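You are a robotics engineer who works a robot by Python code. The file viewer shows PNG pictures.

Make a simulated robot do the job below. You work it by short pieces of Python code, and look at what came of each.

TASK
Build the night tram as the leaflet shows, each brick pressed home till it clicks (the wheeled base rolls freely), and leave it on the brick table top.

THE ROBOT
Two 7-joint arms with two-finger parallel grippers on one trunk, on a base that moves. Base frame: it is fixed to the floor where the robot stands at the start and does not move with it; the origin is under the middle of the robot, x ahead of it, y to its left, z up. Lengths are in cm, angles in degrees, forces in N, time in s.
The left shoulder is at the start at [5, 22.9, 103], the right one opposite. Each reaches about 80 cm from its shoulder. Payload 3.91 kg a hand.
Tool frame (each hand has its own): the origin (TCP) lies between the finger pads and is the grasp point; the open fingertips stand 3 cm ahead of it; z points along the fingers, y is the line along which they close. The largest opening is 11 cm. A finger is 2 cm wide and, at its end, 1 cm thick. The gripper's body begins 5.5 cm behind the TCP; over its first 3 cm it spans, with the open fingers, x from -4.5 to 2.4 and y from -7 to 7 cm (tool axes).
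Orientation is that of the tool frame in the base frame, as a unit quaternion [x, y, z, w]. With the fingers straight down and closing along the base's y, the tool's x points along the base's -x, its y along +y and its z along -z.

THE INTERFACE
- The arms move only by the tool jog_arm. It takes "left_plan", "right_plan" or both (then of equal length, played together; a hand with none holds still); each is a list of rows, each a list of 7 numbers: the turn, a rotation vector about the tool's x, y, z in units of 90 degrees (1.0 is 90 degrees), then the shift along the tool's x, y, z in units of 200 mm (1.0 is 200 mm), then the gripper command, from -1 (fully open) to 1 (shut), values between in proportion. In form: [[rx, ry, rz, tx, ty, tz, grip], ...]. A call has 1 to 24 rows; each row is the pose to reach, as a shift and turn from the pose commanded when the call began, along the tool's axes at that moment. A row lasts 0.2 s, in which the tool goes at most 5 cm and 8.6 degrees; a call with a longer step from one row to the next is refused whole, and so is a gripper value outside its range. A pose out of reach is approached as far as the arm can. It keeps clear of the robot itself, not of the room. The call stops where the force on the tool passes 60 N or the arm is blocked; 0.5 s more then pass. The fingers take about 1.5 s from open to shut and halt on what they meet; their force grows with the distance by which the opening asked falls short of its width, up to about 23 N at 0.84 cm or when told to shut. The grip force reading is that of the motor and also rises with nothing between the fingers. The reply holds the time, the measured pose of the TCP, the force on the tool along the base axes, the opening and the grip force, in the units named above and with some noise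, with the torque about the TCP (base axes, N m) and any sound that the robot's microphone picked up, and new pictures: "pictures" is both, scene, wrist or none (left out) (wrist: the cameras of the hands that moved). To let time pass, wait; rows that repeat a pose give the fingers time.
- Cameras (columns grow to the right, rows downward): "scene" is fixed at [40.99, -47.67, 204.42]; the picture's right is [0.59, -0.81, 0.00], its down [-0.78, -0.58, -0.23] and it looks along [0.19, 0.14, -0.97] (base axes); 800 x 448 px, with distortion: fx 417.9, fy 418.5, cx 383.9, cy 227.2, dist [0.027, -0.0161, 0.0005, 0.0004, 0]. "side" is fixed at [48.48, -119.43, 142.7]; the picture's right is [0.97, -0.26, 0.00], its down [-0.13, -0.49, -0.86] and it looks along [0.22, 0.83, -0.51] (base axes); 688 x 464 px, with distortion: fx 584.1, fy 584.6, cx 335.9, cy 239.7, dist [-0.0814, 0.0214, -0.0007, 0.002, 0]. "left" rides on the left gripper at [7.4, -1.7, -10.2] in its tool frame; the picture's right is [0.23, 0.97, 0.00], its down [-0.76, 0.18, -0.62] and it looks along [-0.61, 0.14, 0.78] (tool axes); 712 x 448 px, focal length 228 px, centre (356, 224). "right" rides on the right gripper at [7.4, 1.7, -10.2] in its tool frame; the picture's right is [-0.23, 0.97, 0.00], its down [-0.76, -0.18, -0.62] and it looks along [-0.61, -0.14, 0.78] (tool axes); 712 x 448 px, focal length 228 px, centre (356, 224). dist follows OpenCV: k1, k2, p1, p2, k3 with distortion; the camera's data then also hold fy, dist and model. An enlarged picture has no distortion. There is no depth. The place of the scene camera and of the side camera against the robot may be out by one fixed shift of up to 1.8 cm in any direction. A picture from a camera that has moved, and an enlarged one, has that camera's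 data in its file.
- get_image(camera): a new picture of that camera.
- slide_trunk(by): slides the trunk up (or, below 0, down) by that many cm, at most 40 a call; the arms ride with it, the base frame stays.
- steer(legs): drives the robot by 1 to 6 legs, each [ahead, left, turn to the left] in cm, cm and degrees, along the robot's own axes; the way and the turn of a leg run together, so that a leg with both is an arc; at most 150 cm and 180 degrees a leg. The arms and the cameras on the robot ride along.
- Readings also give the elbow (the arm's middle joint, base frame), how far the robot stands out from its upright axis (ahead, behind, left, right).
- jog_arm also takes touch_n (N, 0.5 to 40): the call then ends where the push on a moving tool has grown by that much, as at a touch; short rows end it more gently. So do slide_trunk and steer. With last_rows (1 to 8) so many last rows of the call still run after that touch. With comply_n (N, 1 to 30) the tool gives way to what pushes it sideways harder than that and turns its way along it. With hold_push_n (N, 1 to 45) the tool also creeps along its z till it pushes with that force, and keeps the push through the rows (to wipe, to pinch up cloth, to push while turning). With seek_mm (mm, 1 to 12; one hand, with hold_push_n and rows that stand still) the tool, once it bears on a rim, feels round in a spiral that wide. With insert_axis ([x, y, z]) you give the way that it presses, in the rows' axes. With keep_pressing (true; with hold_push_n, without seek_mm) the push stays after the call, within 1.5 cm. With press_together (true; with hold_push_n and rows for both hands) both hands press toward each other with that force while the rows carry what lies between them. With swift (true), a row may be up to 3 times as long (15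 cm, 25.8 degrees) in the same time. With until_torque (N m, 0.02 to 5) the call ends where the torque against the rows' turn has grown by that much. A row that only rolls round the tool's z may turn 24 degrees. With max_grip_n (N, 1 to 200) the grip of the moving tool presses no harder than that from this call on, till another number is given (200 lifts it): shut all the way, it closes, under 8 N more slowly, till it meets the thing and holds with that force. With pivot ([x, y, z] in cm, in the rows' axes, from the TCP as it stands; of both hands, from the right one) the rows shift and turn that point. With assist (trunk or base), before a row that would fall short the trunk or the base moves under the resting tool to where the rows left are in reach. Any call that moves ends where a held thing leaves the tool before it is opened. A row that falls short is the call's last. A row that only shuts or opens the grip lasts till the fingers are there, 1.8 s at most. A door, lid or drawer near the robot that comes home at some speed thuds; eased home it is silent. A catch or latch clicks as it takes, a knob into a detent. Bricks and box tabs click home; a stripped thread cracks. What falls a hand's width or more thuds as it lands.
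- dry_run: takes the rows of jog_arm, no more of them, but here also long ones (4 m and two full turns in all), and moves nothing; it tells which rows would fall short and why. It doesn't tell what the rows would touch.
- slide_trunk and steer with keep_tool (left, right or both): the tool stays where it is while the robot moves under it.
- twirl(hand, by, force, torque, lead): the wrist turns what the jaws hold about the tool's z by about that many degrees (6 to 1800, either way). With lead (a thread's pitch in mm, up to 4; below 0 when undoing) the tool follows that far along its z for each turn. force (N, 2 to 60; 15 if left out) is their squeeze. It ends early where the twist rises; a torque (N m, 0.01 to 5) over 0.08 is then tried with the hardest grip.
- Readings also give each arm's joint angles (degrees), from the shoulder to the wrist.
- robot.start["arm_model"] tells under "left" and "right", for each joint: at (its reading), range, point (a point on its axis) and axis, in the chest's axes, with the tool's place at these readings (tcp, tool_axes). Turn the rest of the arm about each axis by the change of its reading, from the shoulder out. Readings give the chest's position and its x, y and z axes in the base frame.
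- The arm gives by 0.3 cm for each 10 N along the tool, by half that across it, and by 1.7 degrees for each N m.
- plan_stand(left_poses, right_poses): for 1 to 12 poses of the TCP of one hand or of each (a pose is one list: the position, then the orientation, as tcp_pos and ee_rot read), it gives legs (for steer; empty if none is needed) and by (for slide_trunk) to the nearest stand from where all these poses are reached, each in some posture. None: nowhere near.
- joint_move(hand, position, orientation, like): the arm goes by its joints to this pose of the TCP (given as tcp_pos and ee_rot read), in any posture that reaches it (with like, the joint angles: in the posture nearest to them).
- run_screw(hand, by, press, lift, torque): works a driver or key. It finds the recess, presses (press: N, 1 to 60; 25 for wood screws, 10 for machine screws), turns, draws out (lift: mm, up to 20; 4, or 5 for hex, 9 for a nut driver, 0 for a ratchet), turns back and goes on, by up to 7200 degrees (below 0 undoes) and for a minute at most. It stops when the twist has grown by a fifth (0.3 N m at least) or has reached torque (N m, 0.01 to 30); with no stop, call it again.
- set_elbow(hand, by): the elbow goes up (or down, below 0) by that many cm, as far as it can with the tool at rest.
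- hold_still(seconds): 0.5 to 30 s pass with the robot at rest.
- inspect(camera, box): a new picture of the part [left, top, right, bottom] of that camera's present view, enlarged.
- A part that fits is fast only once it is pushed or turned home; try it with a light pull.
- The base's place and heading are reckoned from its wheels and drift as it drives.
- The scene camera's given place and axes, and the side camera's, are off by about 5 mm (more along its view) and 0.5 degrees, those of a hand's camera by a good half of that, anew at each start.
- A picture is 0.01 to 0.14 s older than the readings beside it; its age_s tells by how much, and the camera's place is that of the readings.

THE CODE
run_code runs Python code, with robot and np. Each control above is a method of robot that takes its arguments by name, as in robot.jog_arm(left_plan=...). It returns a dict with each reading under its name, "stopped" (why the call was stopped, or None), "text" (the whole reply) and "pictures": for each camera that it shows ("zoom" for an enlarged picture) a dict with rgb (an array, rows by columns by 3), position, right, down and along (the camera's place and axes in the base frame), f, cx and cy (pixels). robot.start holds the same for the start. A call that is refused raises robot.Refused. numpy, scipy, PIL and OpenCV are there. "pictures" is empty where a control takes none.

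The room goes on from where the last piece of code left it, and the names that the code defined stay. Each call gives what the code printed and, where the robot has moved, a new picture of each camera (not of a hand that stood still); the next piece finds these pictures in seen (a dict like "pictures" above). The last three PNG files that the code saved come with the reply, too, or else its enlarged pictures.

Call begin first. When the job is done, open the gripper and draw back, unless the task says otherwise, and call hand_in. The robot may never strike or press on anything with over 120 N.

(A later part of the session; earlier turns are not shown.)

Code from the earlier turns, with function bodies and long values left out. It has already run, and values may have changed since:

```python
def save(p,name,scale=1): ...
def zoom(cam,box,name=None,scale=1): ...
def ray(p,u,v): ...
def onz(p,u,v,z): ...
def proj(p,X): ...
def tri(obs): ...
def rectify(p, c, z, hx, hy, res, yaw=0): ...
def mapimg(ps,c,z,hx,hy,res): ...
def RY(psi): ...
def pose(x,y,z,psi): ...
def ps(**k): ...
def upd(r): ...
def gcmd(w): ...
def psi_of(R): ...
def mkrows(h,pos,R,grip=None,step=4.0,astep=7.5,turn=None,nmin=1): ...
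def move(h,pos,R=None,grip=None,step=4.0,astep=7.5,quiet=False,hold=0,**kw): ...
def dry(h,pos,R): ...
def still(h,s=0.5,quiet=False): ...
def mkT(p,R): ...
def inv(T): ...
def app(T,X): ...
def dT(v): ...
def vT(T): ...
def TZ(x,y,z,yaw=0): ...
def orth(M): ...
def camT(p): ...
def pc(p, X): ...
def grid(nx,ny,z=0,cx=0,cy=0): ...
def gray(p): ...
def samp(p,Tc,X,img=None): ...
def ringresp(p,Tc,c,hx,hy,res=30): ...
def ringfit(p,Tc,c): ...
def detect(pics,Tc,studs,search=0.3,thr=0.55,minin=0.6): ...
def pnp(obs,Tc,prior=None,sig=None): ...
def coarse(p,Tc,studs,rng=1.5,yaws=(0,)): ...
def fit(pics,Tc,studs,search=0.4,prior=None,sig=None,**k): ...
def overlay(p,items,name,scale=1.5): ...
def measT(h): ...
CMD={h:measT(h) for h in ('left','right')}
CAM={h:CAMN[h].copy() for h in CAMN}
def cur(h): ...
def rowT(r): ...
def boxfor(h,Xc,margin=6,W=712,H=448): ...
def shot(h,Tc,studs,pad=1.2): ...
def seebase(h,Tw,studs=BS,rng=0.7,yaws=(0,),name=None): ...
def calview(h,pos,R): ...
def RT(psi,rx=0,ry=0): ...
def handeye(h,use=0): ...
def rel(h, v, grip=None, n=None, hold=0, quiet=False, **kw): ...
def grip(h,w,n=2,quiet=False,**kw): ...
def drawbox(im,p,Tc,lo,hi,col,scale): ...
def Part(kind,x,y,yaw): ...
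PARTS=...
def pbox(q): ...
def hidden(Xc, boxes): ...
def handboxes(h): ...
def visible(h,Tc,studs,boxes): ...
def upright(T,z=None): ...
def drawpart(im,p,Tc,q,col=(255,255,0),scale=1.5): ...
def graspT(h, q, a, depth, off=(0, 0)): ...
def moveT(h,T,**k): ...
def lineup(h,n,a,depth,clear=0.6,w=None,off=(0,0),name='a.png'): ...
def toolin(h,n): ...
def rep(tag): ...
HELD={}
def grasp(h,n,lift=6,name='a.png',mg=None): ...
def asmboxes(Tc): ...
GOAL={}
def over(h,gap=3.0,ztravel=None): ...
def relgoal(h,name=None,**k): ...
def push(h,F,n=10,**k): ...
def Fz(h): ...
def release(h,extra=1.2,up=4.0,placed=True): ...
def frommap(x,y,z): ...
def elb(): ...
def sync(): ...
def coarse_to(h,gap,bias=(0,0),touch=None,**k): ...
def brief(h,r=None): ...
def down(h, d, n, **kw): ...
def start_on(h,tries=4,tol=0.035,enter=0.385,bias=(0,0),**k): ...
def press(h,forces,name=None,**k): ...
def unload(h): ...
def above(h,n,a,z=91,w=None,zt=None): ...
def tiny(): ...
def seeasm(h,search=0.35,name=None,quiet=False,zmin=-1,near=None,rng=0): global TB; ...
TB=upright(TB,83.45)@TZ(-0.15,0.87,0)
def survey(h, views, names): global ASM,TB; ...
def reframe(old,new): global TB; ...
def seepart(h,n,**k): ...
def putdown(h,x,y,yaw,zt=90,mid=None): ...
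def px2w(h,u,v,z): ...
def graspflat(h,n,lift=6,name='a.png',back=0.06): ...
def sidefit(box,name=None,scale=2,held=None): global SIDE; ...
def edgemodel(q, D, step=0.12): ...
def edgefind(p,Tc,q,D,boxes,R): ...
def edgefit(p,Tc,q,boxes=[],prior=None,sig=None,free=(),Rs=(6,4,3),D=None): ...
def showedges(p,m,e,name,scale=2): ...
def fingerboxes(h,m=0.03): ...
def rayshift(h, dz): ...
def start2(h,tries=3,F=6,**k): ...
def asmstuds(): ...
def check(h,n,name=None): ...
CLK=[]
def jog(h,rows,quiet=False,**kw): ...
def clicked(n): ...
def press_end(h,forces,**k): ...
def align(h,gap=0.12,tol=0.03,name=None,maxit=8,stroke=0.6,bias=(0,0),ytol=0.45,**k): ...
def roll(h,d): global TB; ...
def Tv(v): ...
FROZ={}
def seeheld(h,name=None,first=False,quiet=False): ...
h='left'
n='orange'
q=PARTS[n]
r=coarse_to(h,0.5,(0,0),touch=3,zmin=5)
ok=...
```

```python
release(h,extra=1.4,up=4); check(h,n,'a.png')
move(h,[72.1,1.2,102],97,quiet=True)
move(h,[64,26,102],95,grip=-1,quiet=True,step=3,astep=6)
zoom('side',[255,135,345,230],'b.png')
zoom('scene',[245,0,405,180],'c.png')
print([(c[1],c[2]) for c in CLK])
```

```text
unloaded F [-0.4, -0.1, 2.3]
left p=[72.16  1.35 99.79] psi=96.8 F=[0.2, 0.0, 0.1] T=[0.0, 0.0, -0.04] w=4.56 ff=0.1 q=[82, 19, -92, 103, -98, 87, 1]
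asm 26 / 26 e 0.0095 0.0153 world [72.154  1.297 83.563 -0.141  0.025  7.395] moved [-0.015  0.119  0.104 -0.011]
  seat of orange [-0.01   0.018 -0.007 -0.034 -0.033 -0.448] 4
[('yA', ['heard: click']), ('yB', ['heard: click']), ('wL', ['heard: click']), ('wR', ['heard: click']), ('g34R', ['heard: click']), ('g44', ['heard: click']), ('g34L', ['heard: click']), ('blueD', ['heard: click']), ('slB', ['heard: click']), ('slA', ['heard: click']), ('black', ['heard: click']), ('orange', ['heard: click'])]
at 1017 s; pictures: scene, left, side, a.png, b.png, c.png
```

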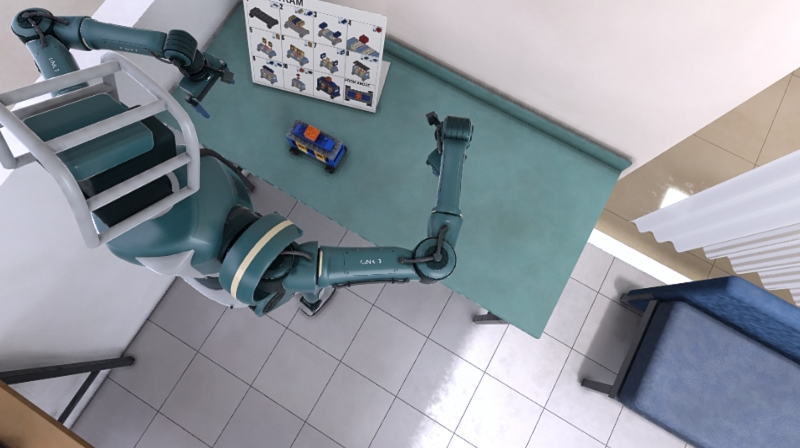

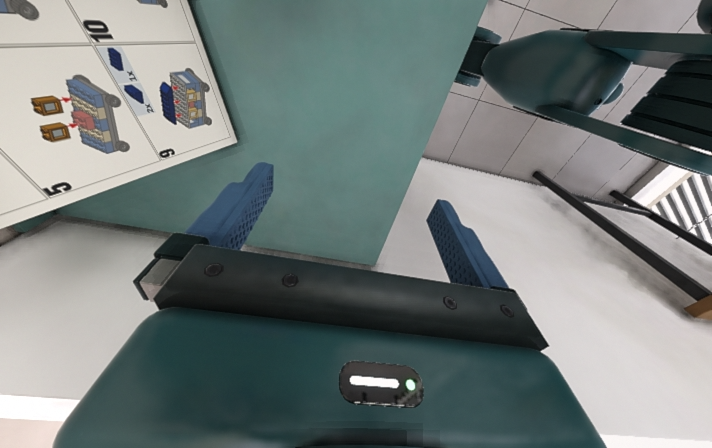

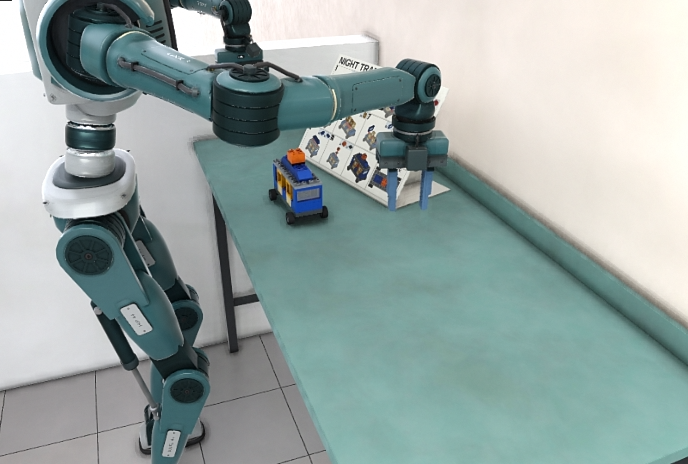

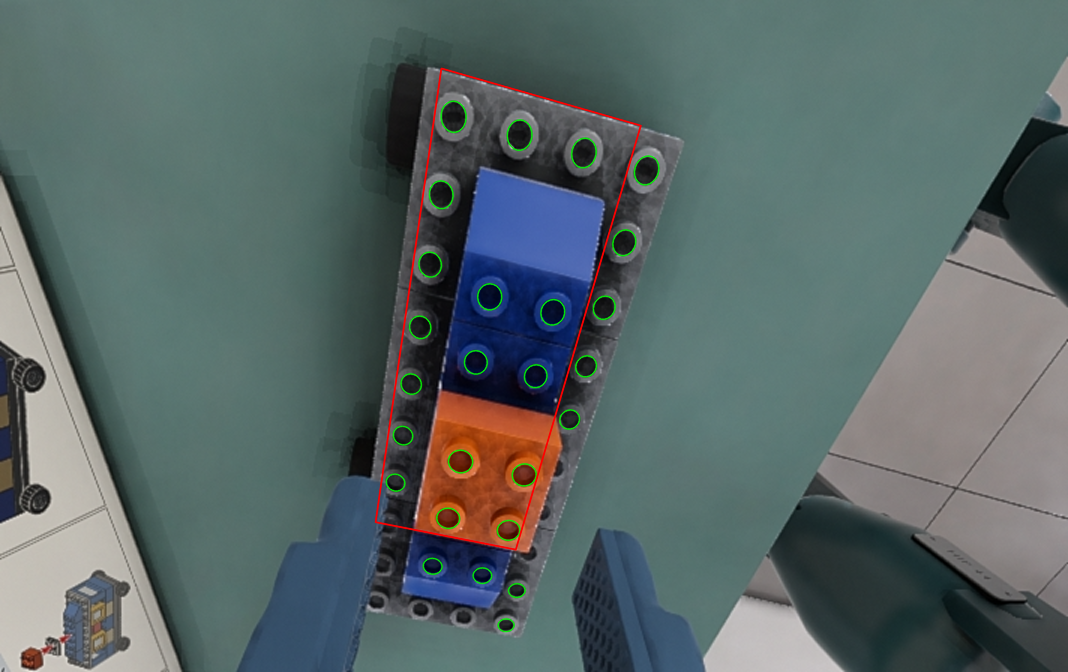

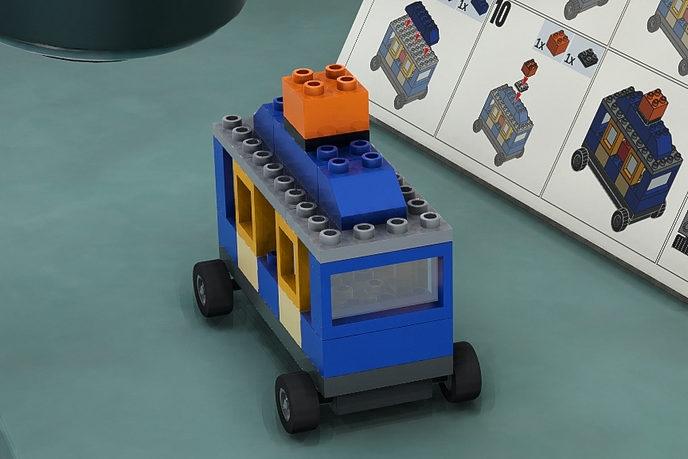

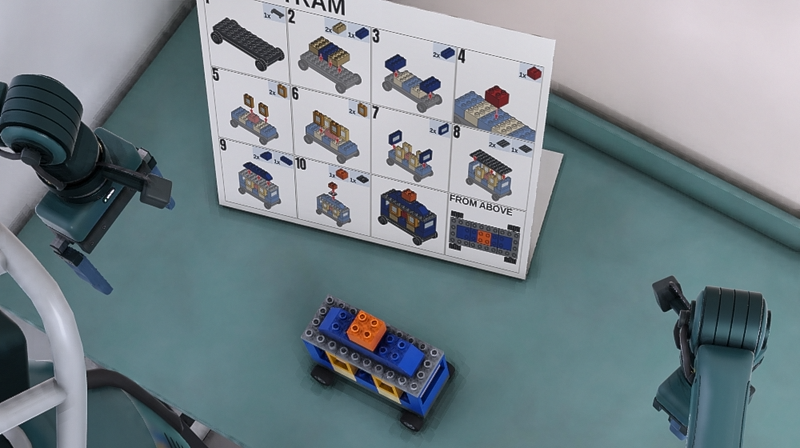

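```python
h='right'
move(h,[68,-24,101],-60,grip=-1,quiet=True,step=3,astep=6)
dry(h,[60,-6,96],RY(-15))
r=move(h,[60,-12,99],-20,step=2.5,astep=5,touch_n=6)
r=move(h,[59,-3,92],-5,step=2,astep=5,touch_n=5,hold=1)
Tc=inv(CMD[h]@CAM[h])@TB
X=np.array([[x,y,z] for x in(-5,5) for y in(-8.5,8.5) for z in(-3.7,11)])
b=boxfor(h,app(Tc,X));print(b)
zoom(h,b,'a.png',1.5)
zoom('scene',[322,68,348,98],'b.png')
```

```text
every row is in reach
right p=[ 60.   -11.91  98.79] psi=-19.9 F=[0.5, -0.6, -0.2] T=[0.02, 0.02, -0.01] w=10.97 ff=0.2 q=[74, 40, -90, 137, -106, 92, -64]
right p=[59.03 -2.83 91.85] psi=-5.3 F=[1.1, 1.0, -1.2] T=[0.01, 0.01, -0.02] w=10.97 ff=0.1 q=[68, 20, -98, 123, -116, 88, -70]
[327, 165, 606, 393]
at 1031 s; pictures: scene, right, side, a.png, b.png
```

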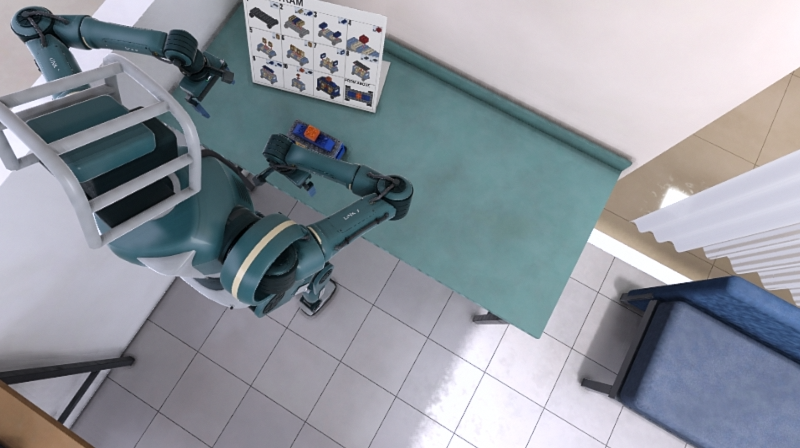

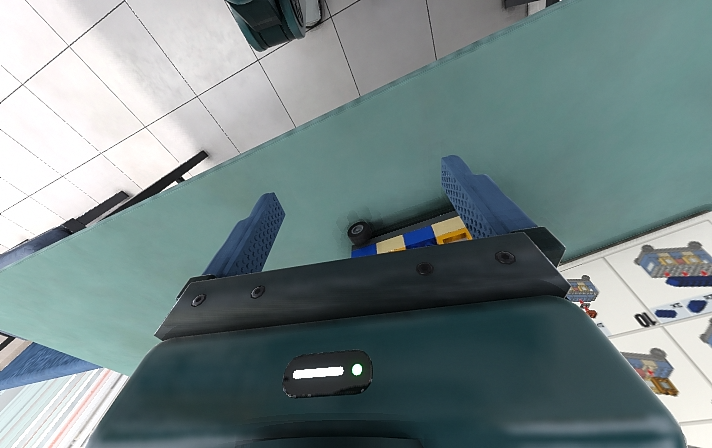

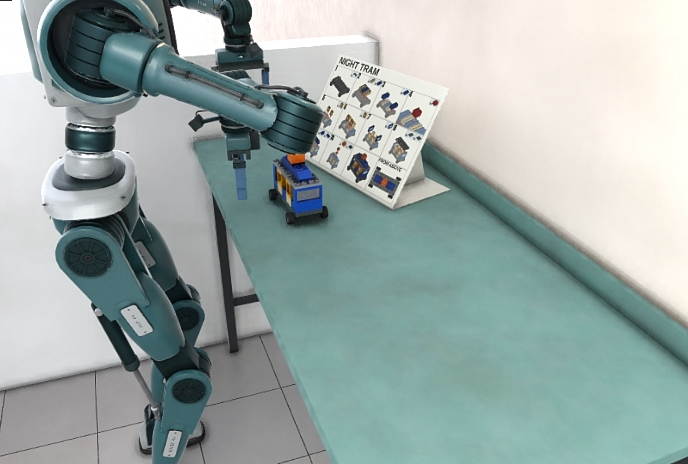

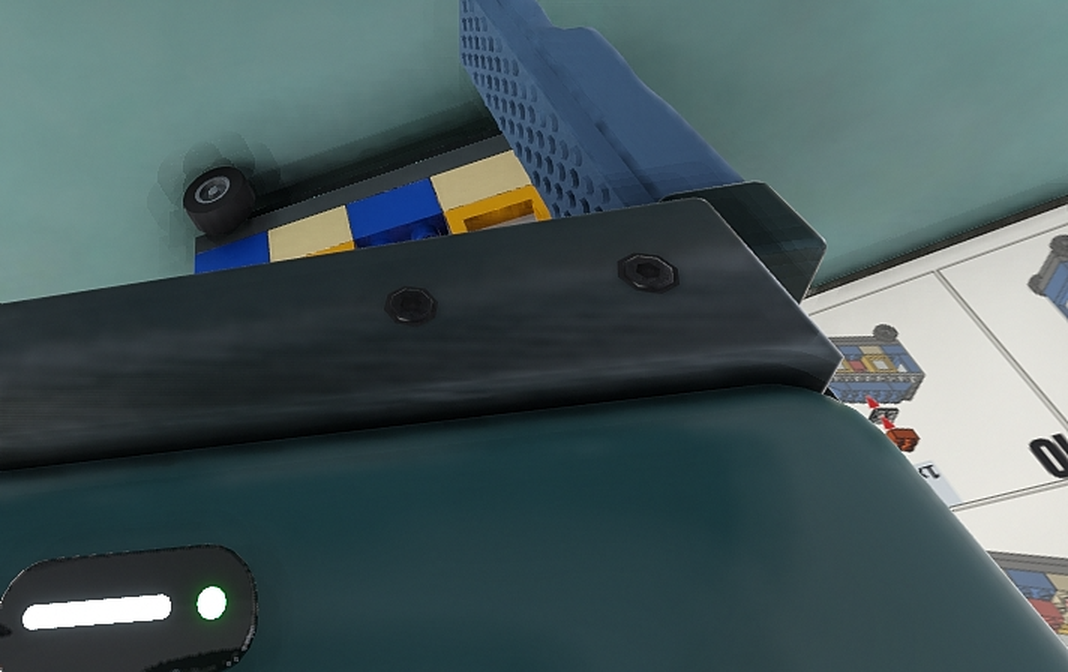

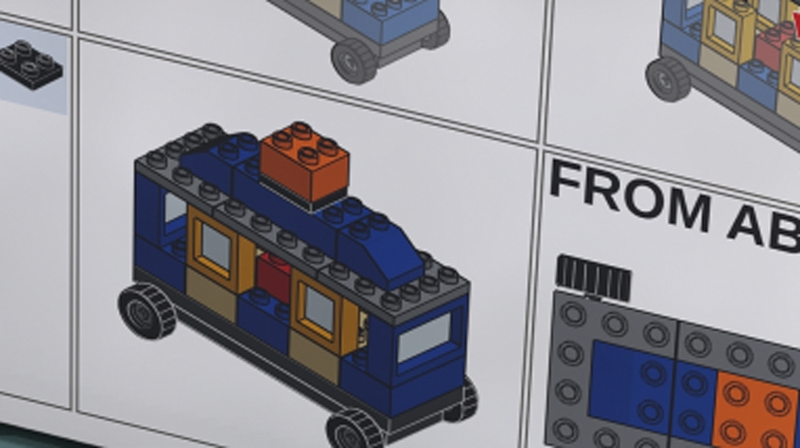

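```python
r=move(h,[57,-5,97],-5,grip=gcmd(3),step=2,astep=5,quiet=True)
r=move(h,[57,-6,97],-83,step=2,astep=6,quiet=True)
r=move(h,[57,-6,90],-83,step=1.5,astep=5,touch_n=5,hold=1)
Tc=inv(CMD[h]@CAM[h])@TB
b=boxfor(h,app(Tc,X));print(b)
zoom(h,b,'a.png',1.5)
```

```text
right p=[56.99 -6.21 89.85] psi=-83.1 F=[-0.1, 0.3, 1.0] T=[-0.02, 0.02, 0.02] w=2.96 ff=0.2 q=[59, 27, -96, 128, -124, 92, 5]
[0, 0, 712, 448]
at 1038 s; pictures: scene, right, side, a.png
```

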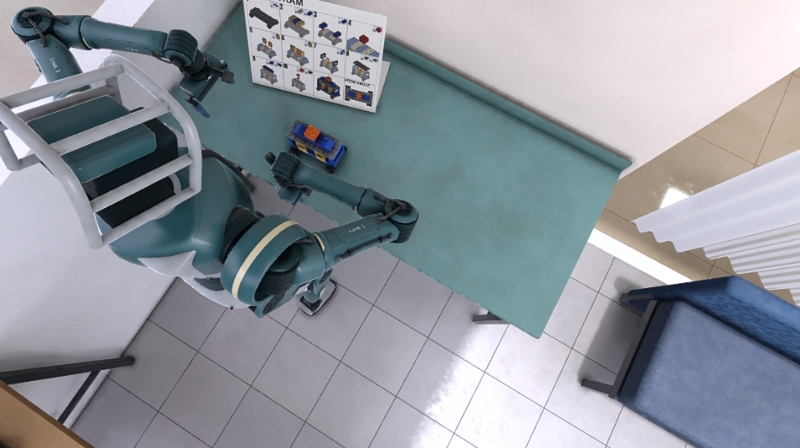

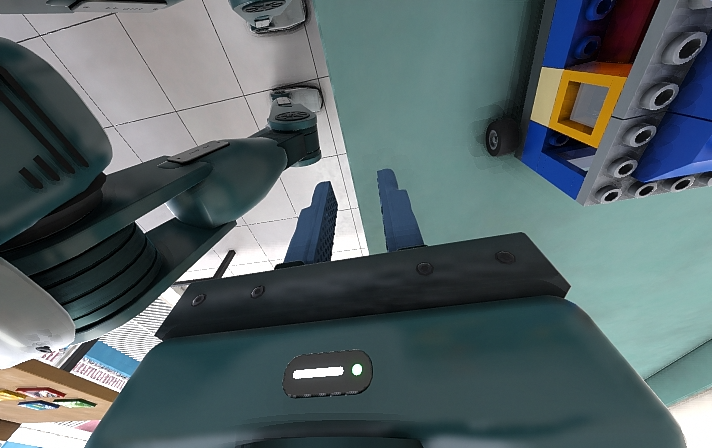

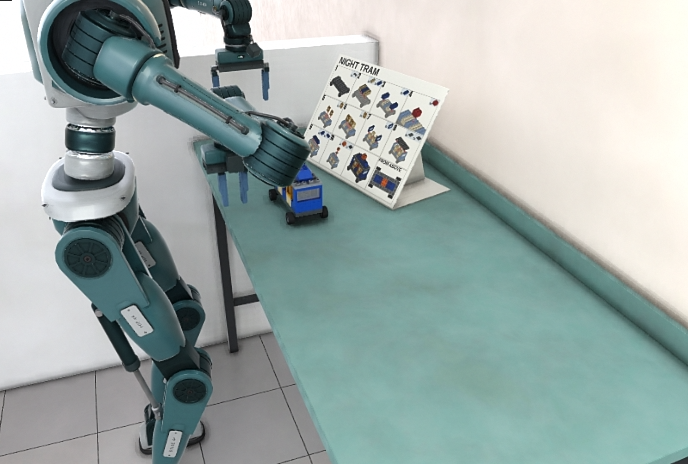

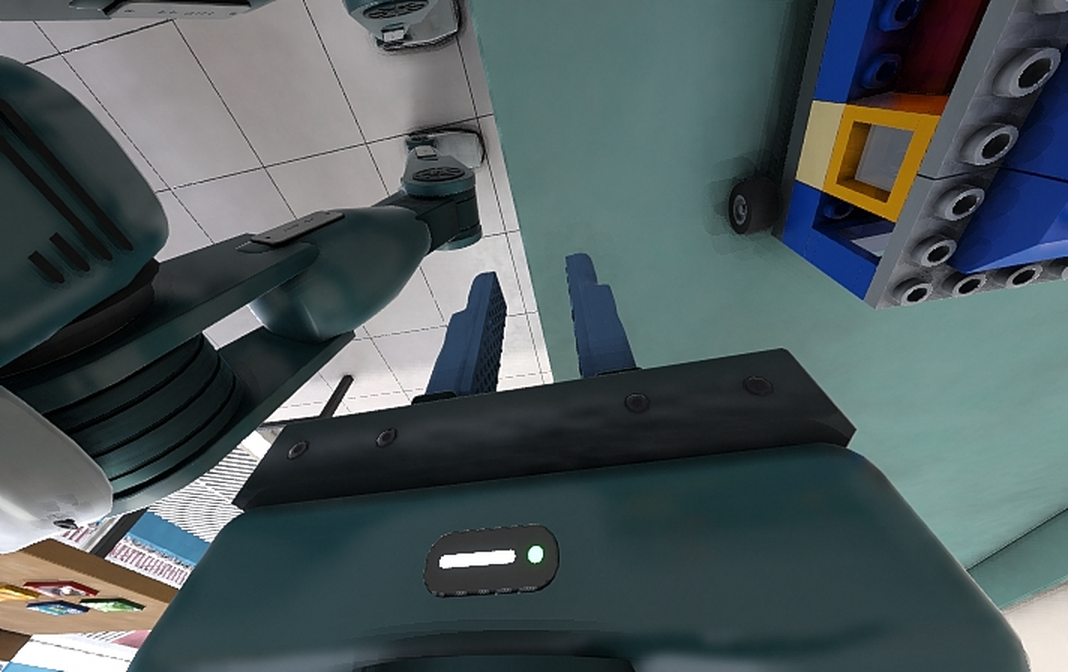

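```python
r=move(h,[56,4,91],-83,step=1.5,astep=5,touch_n=5,hold=1)
Tc=inv(CMD[h]@CAM[h])@TB
zoom(h,[440,20,712,330],'a.png',1.5)
move(h,[56,-4,99],-83,quiet=True,step=2.5)
move(h,[64,-32,103],-90,grip=-1,quiet=True,step=3,astep=6)
r=robot.hold_still(seconds=2);print(r['text'])
zoom('side',[255,135,345,230],'b.png')
zoom('scene',[275,105,360,180],'c.png')
```

```text
right p=[56.08  4.03 91.  ] psi=-83.2 F=[0.7, -0.3, 0.2] T=[0.03, -0.02, 0.02] w=2.96 ff=0.1 q=[58, 7, -94, 115, -122, 96, 11]
time: 1048.3
left_tcp_pos: [63.77, 26.06, 101.93]
left_ee_rot: [0.738, -0.674, 0.002, -0.001]
left_contact_force: [1.3, 0.1, 0.4]
left_mean force: [0.05, -0.01, 0.05]
left_wrist_torque: [0.01, -0.01, 0.01]
left_grip_width: 10.98
left_finger_force: 0.1
left_joint angles: [86.5, 73.5, -94.1, 135.5, -96.3, 85.4, -22.6]
left_elbow: [48.28, 51.64, 123.37]
right_tcp_pos: [63.97, -32.05, 103.24]
right_ee_rot: [0.704, 0.71, -0.001, -0.001]
right_contact_force: [-0.5, 0.6, -0.2]
right_mean force: [-0.09, 0.06, -0.09]
right_wrist_torque: [0.05, -0.01, -0.04]
right_grip_width: 11.0
right_finger_force: 0.1
right_joint angles: [72.0, 82.1, -75.9, 132.9, -94.3, 89.0, -39.8]
right_elbow: [43.48, -53.59, 122.91]
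trunk travel left (down, up): [-46.3, 4.0]
robot x, y, heading: [32.55, -0.7, -0.0]
stands out: [38.6, 29.5, 58.1, 59.7]
chest position: [32.37, -0.43, 124.32]
chest axes: [[1.0, 0.0009, 0.0], [-0.0009, 1.0, 0.0], [0.0, 0.0, 1.0]]
at 1048 s; pictures: scene, right, side, a.png, b.png, c.png
```

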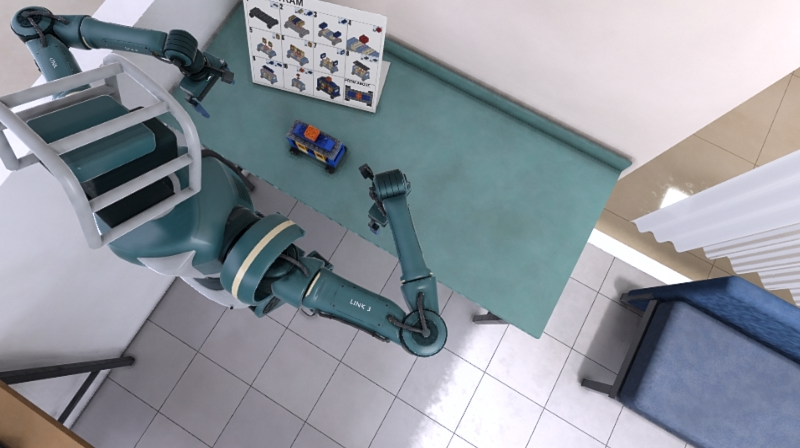

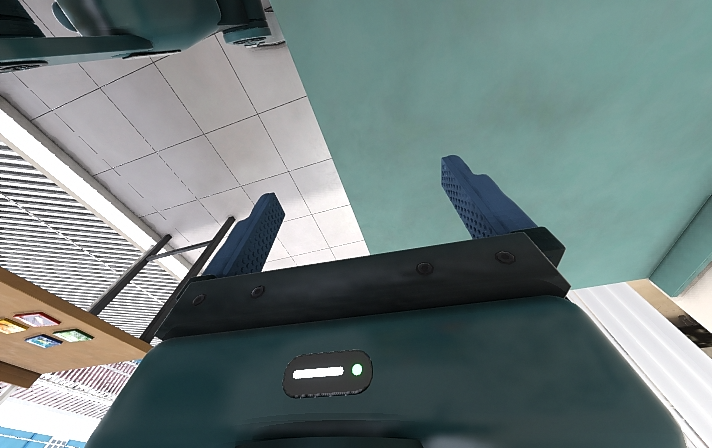

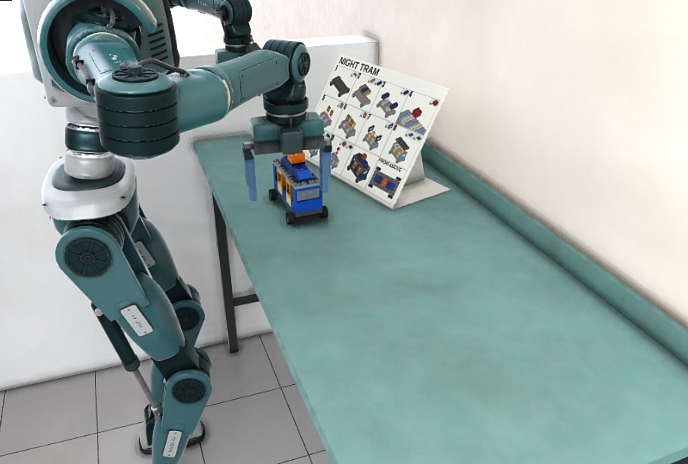

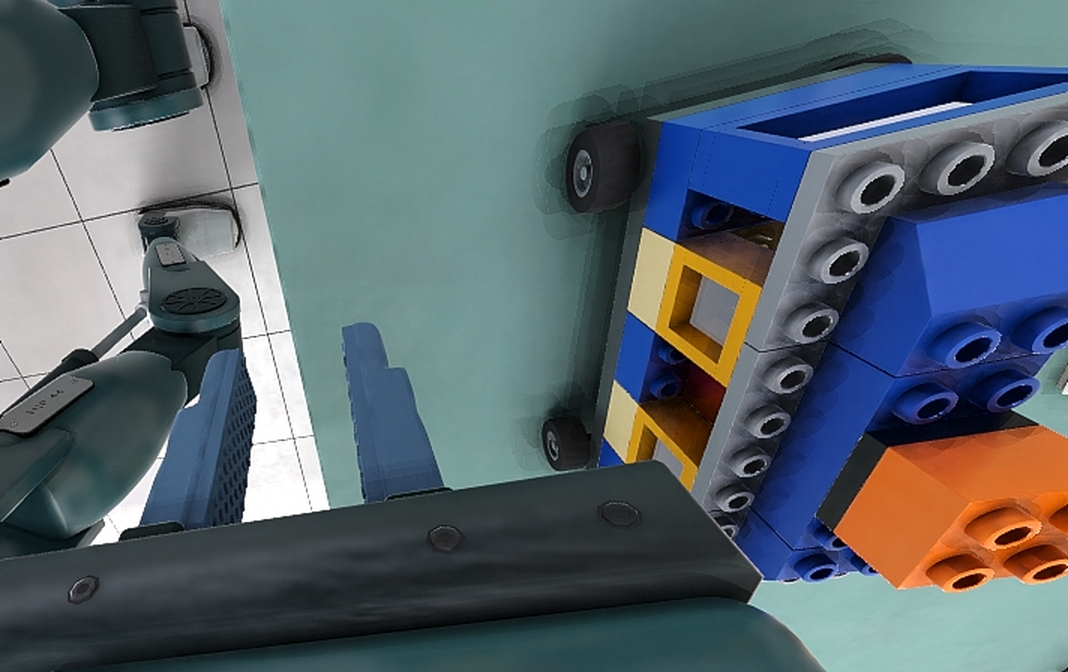

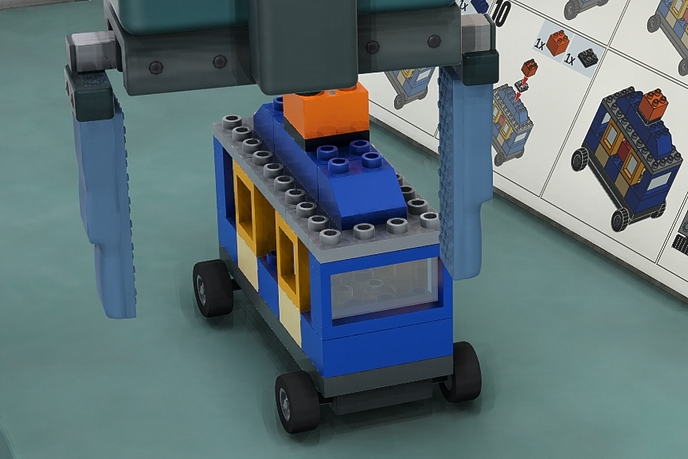

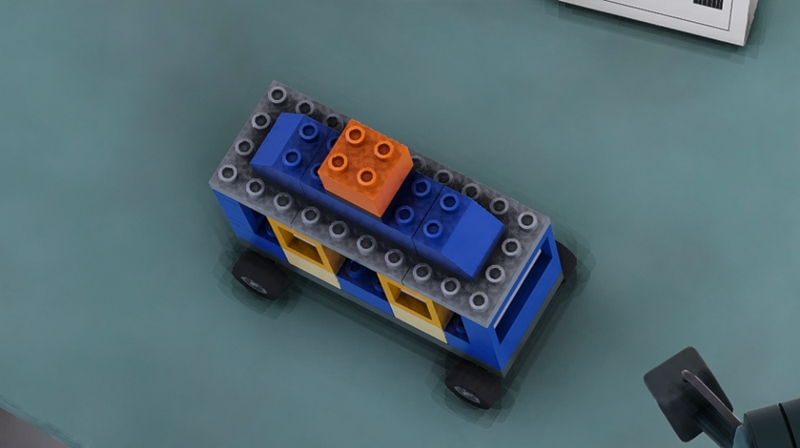

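Request:
hand_in()

```text
Handed in.
```

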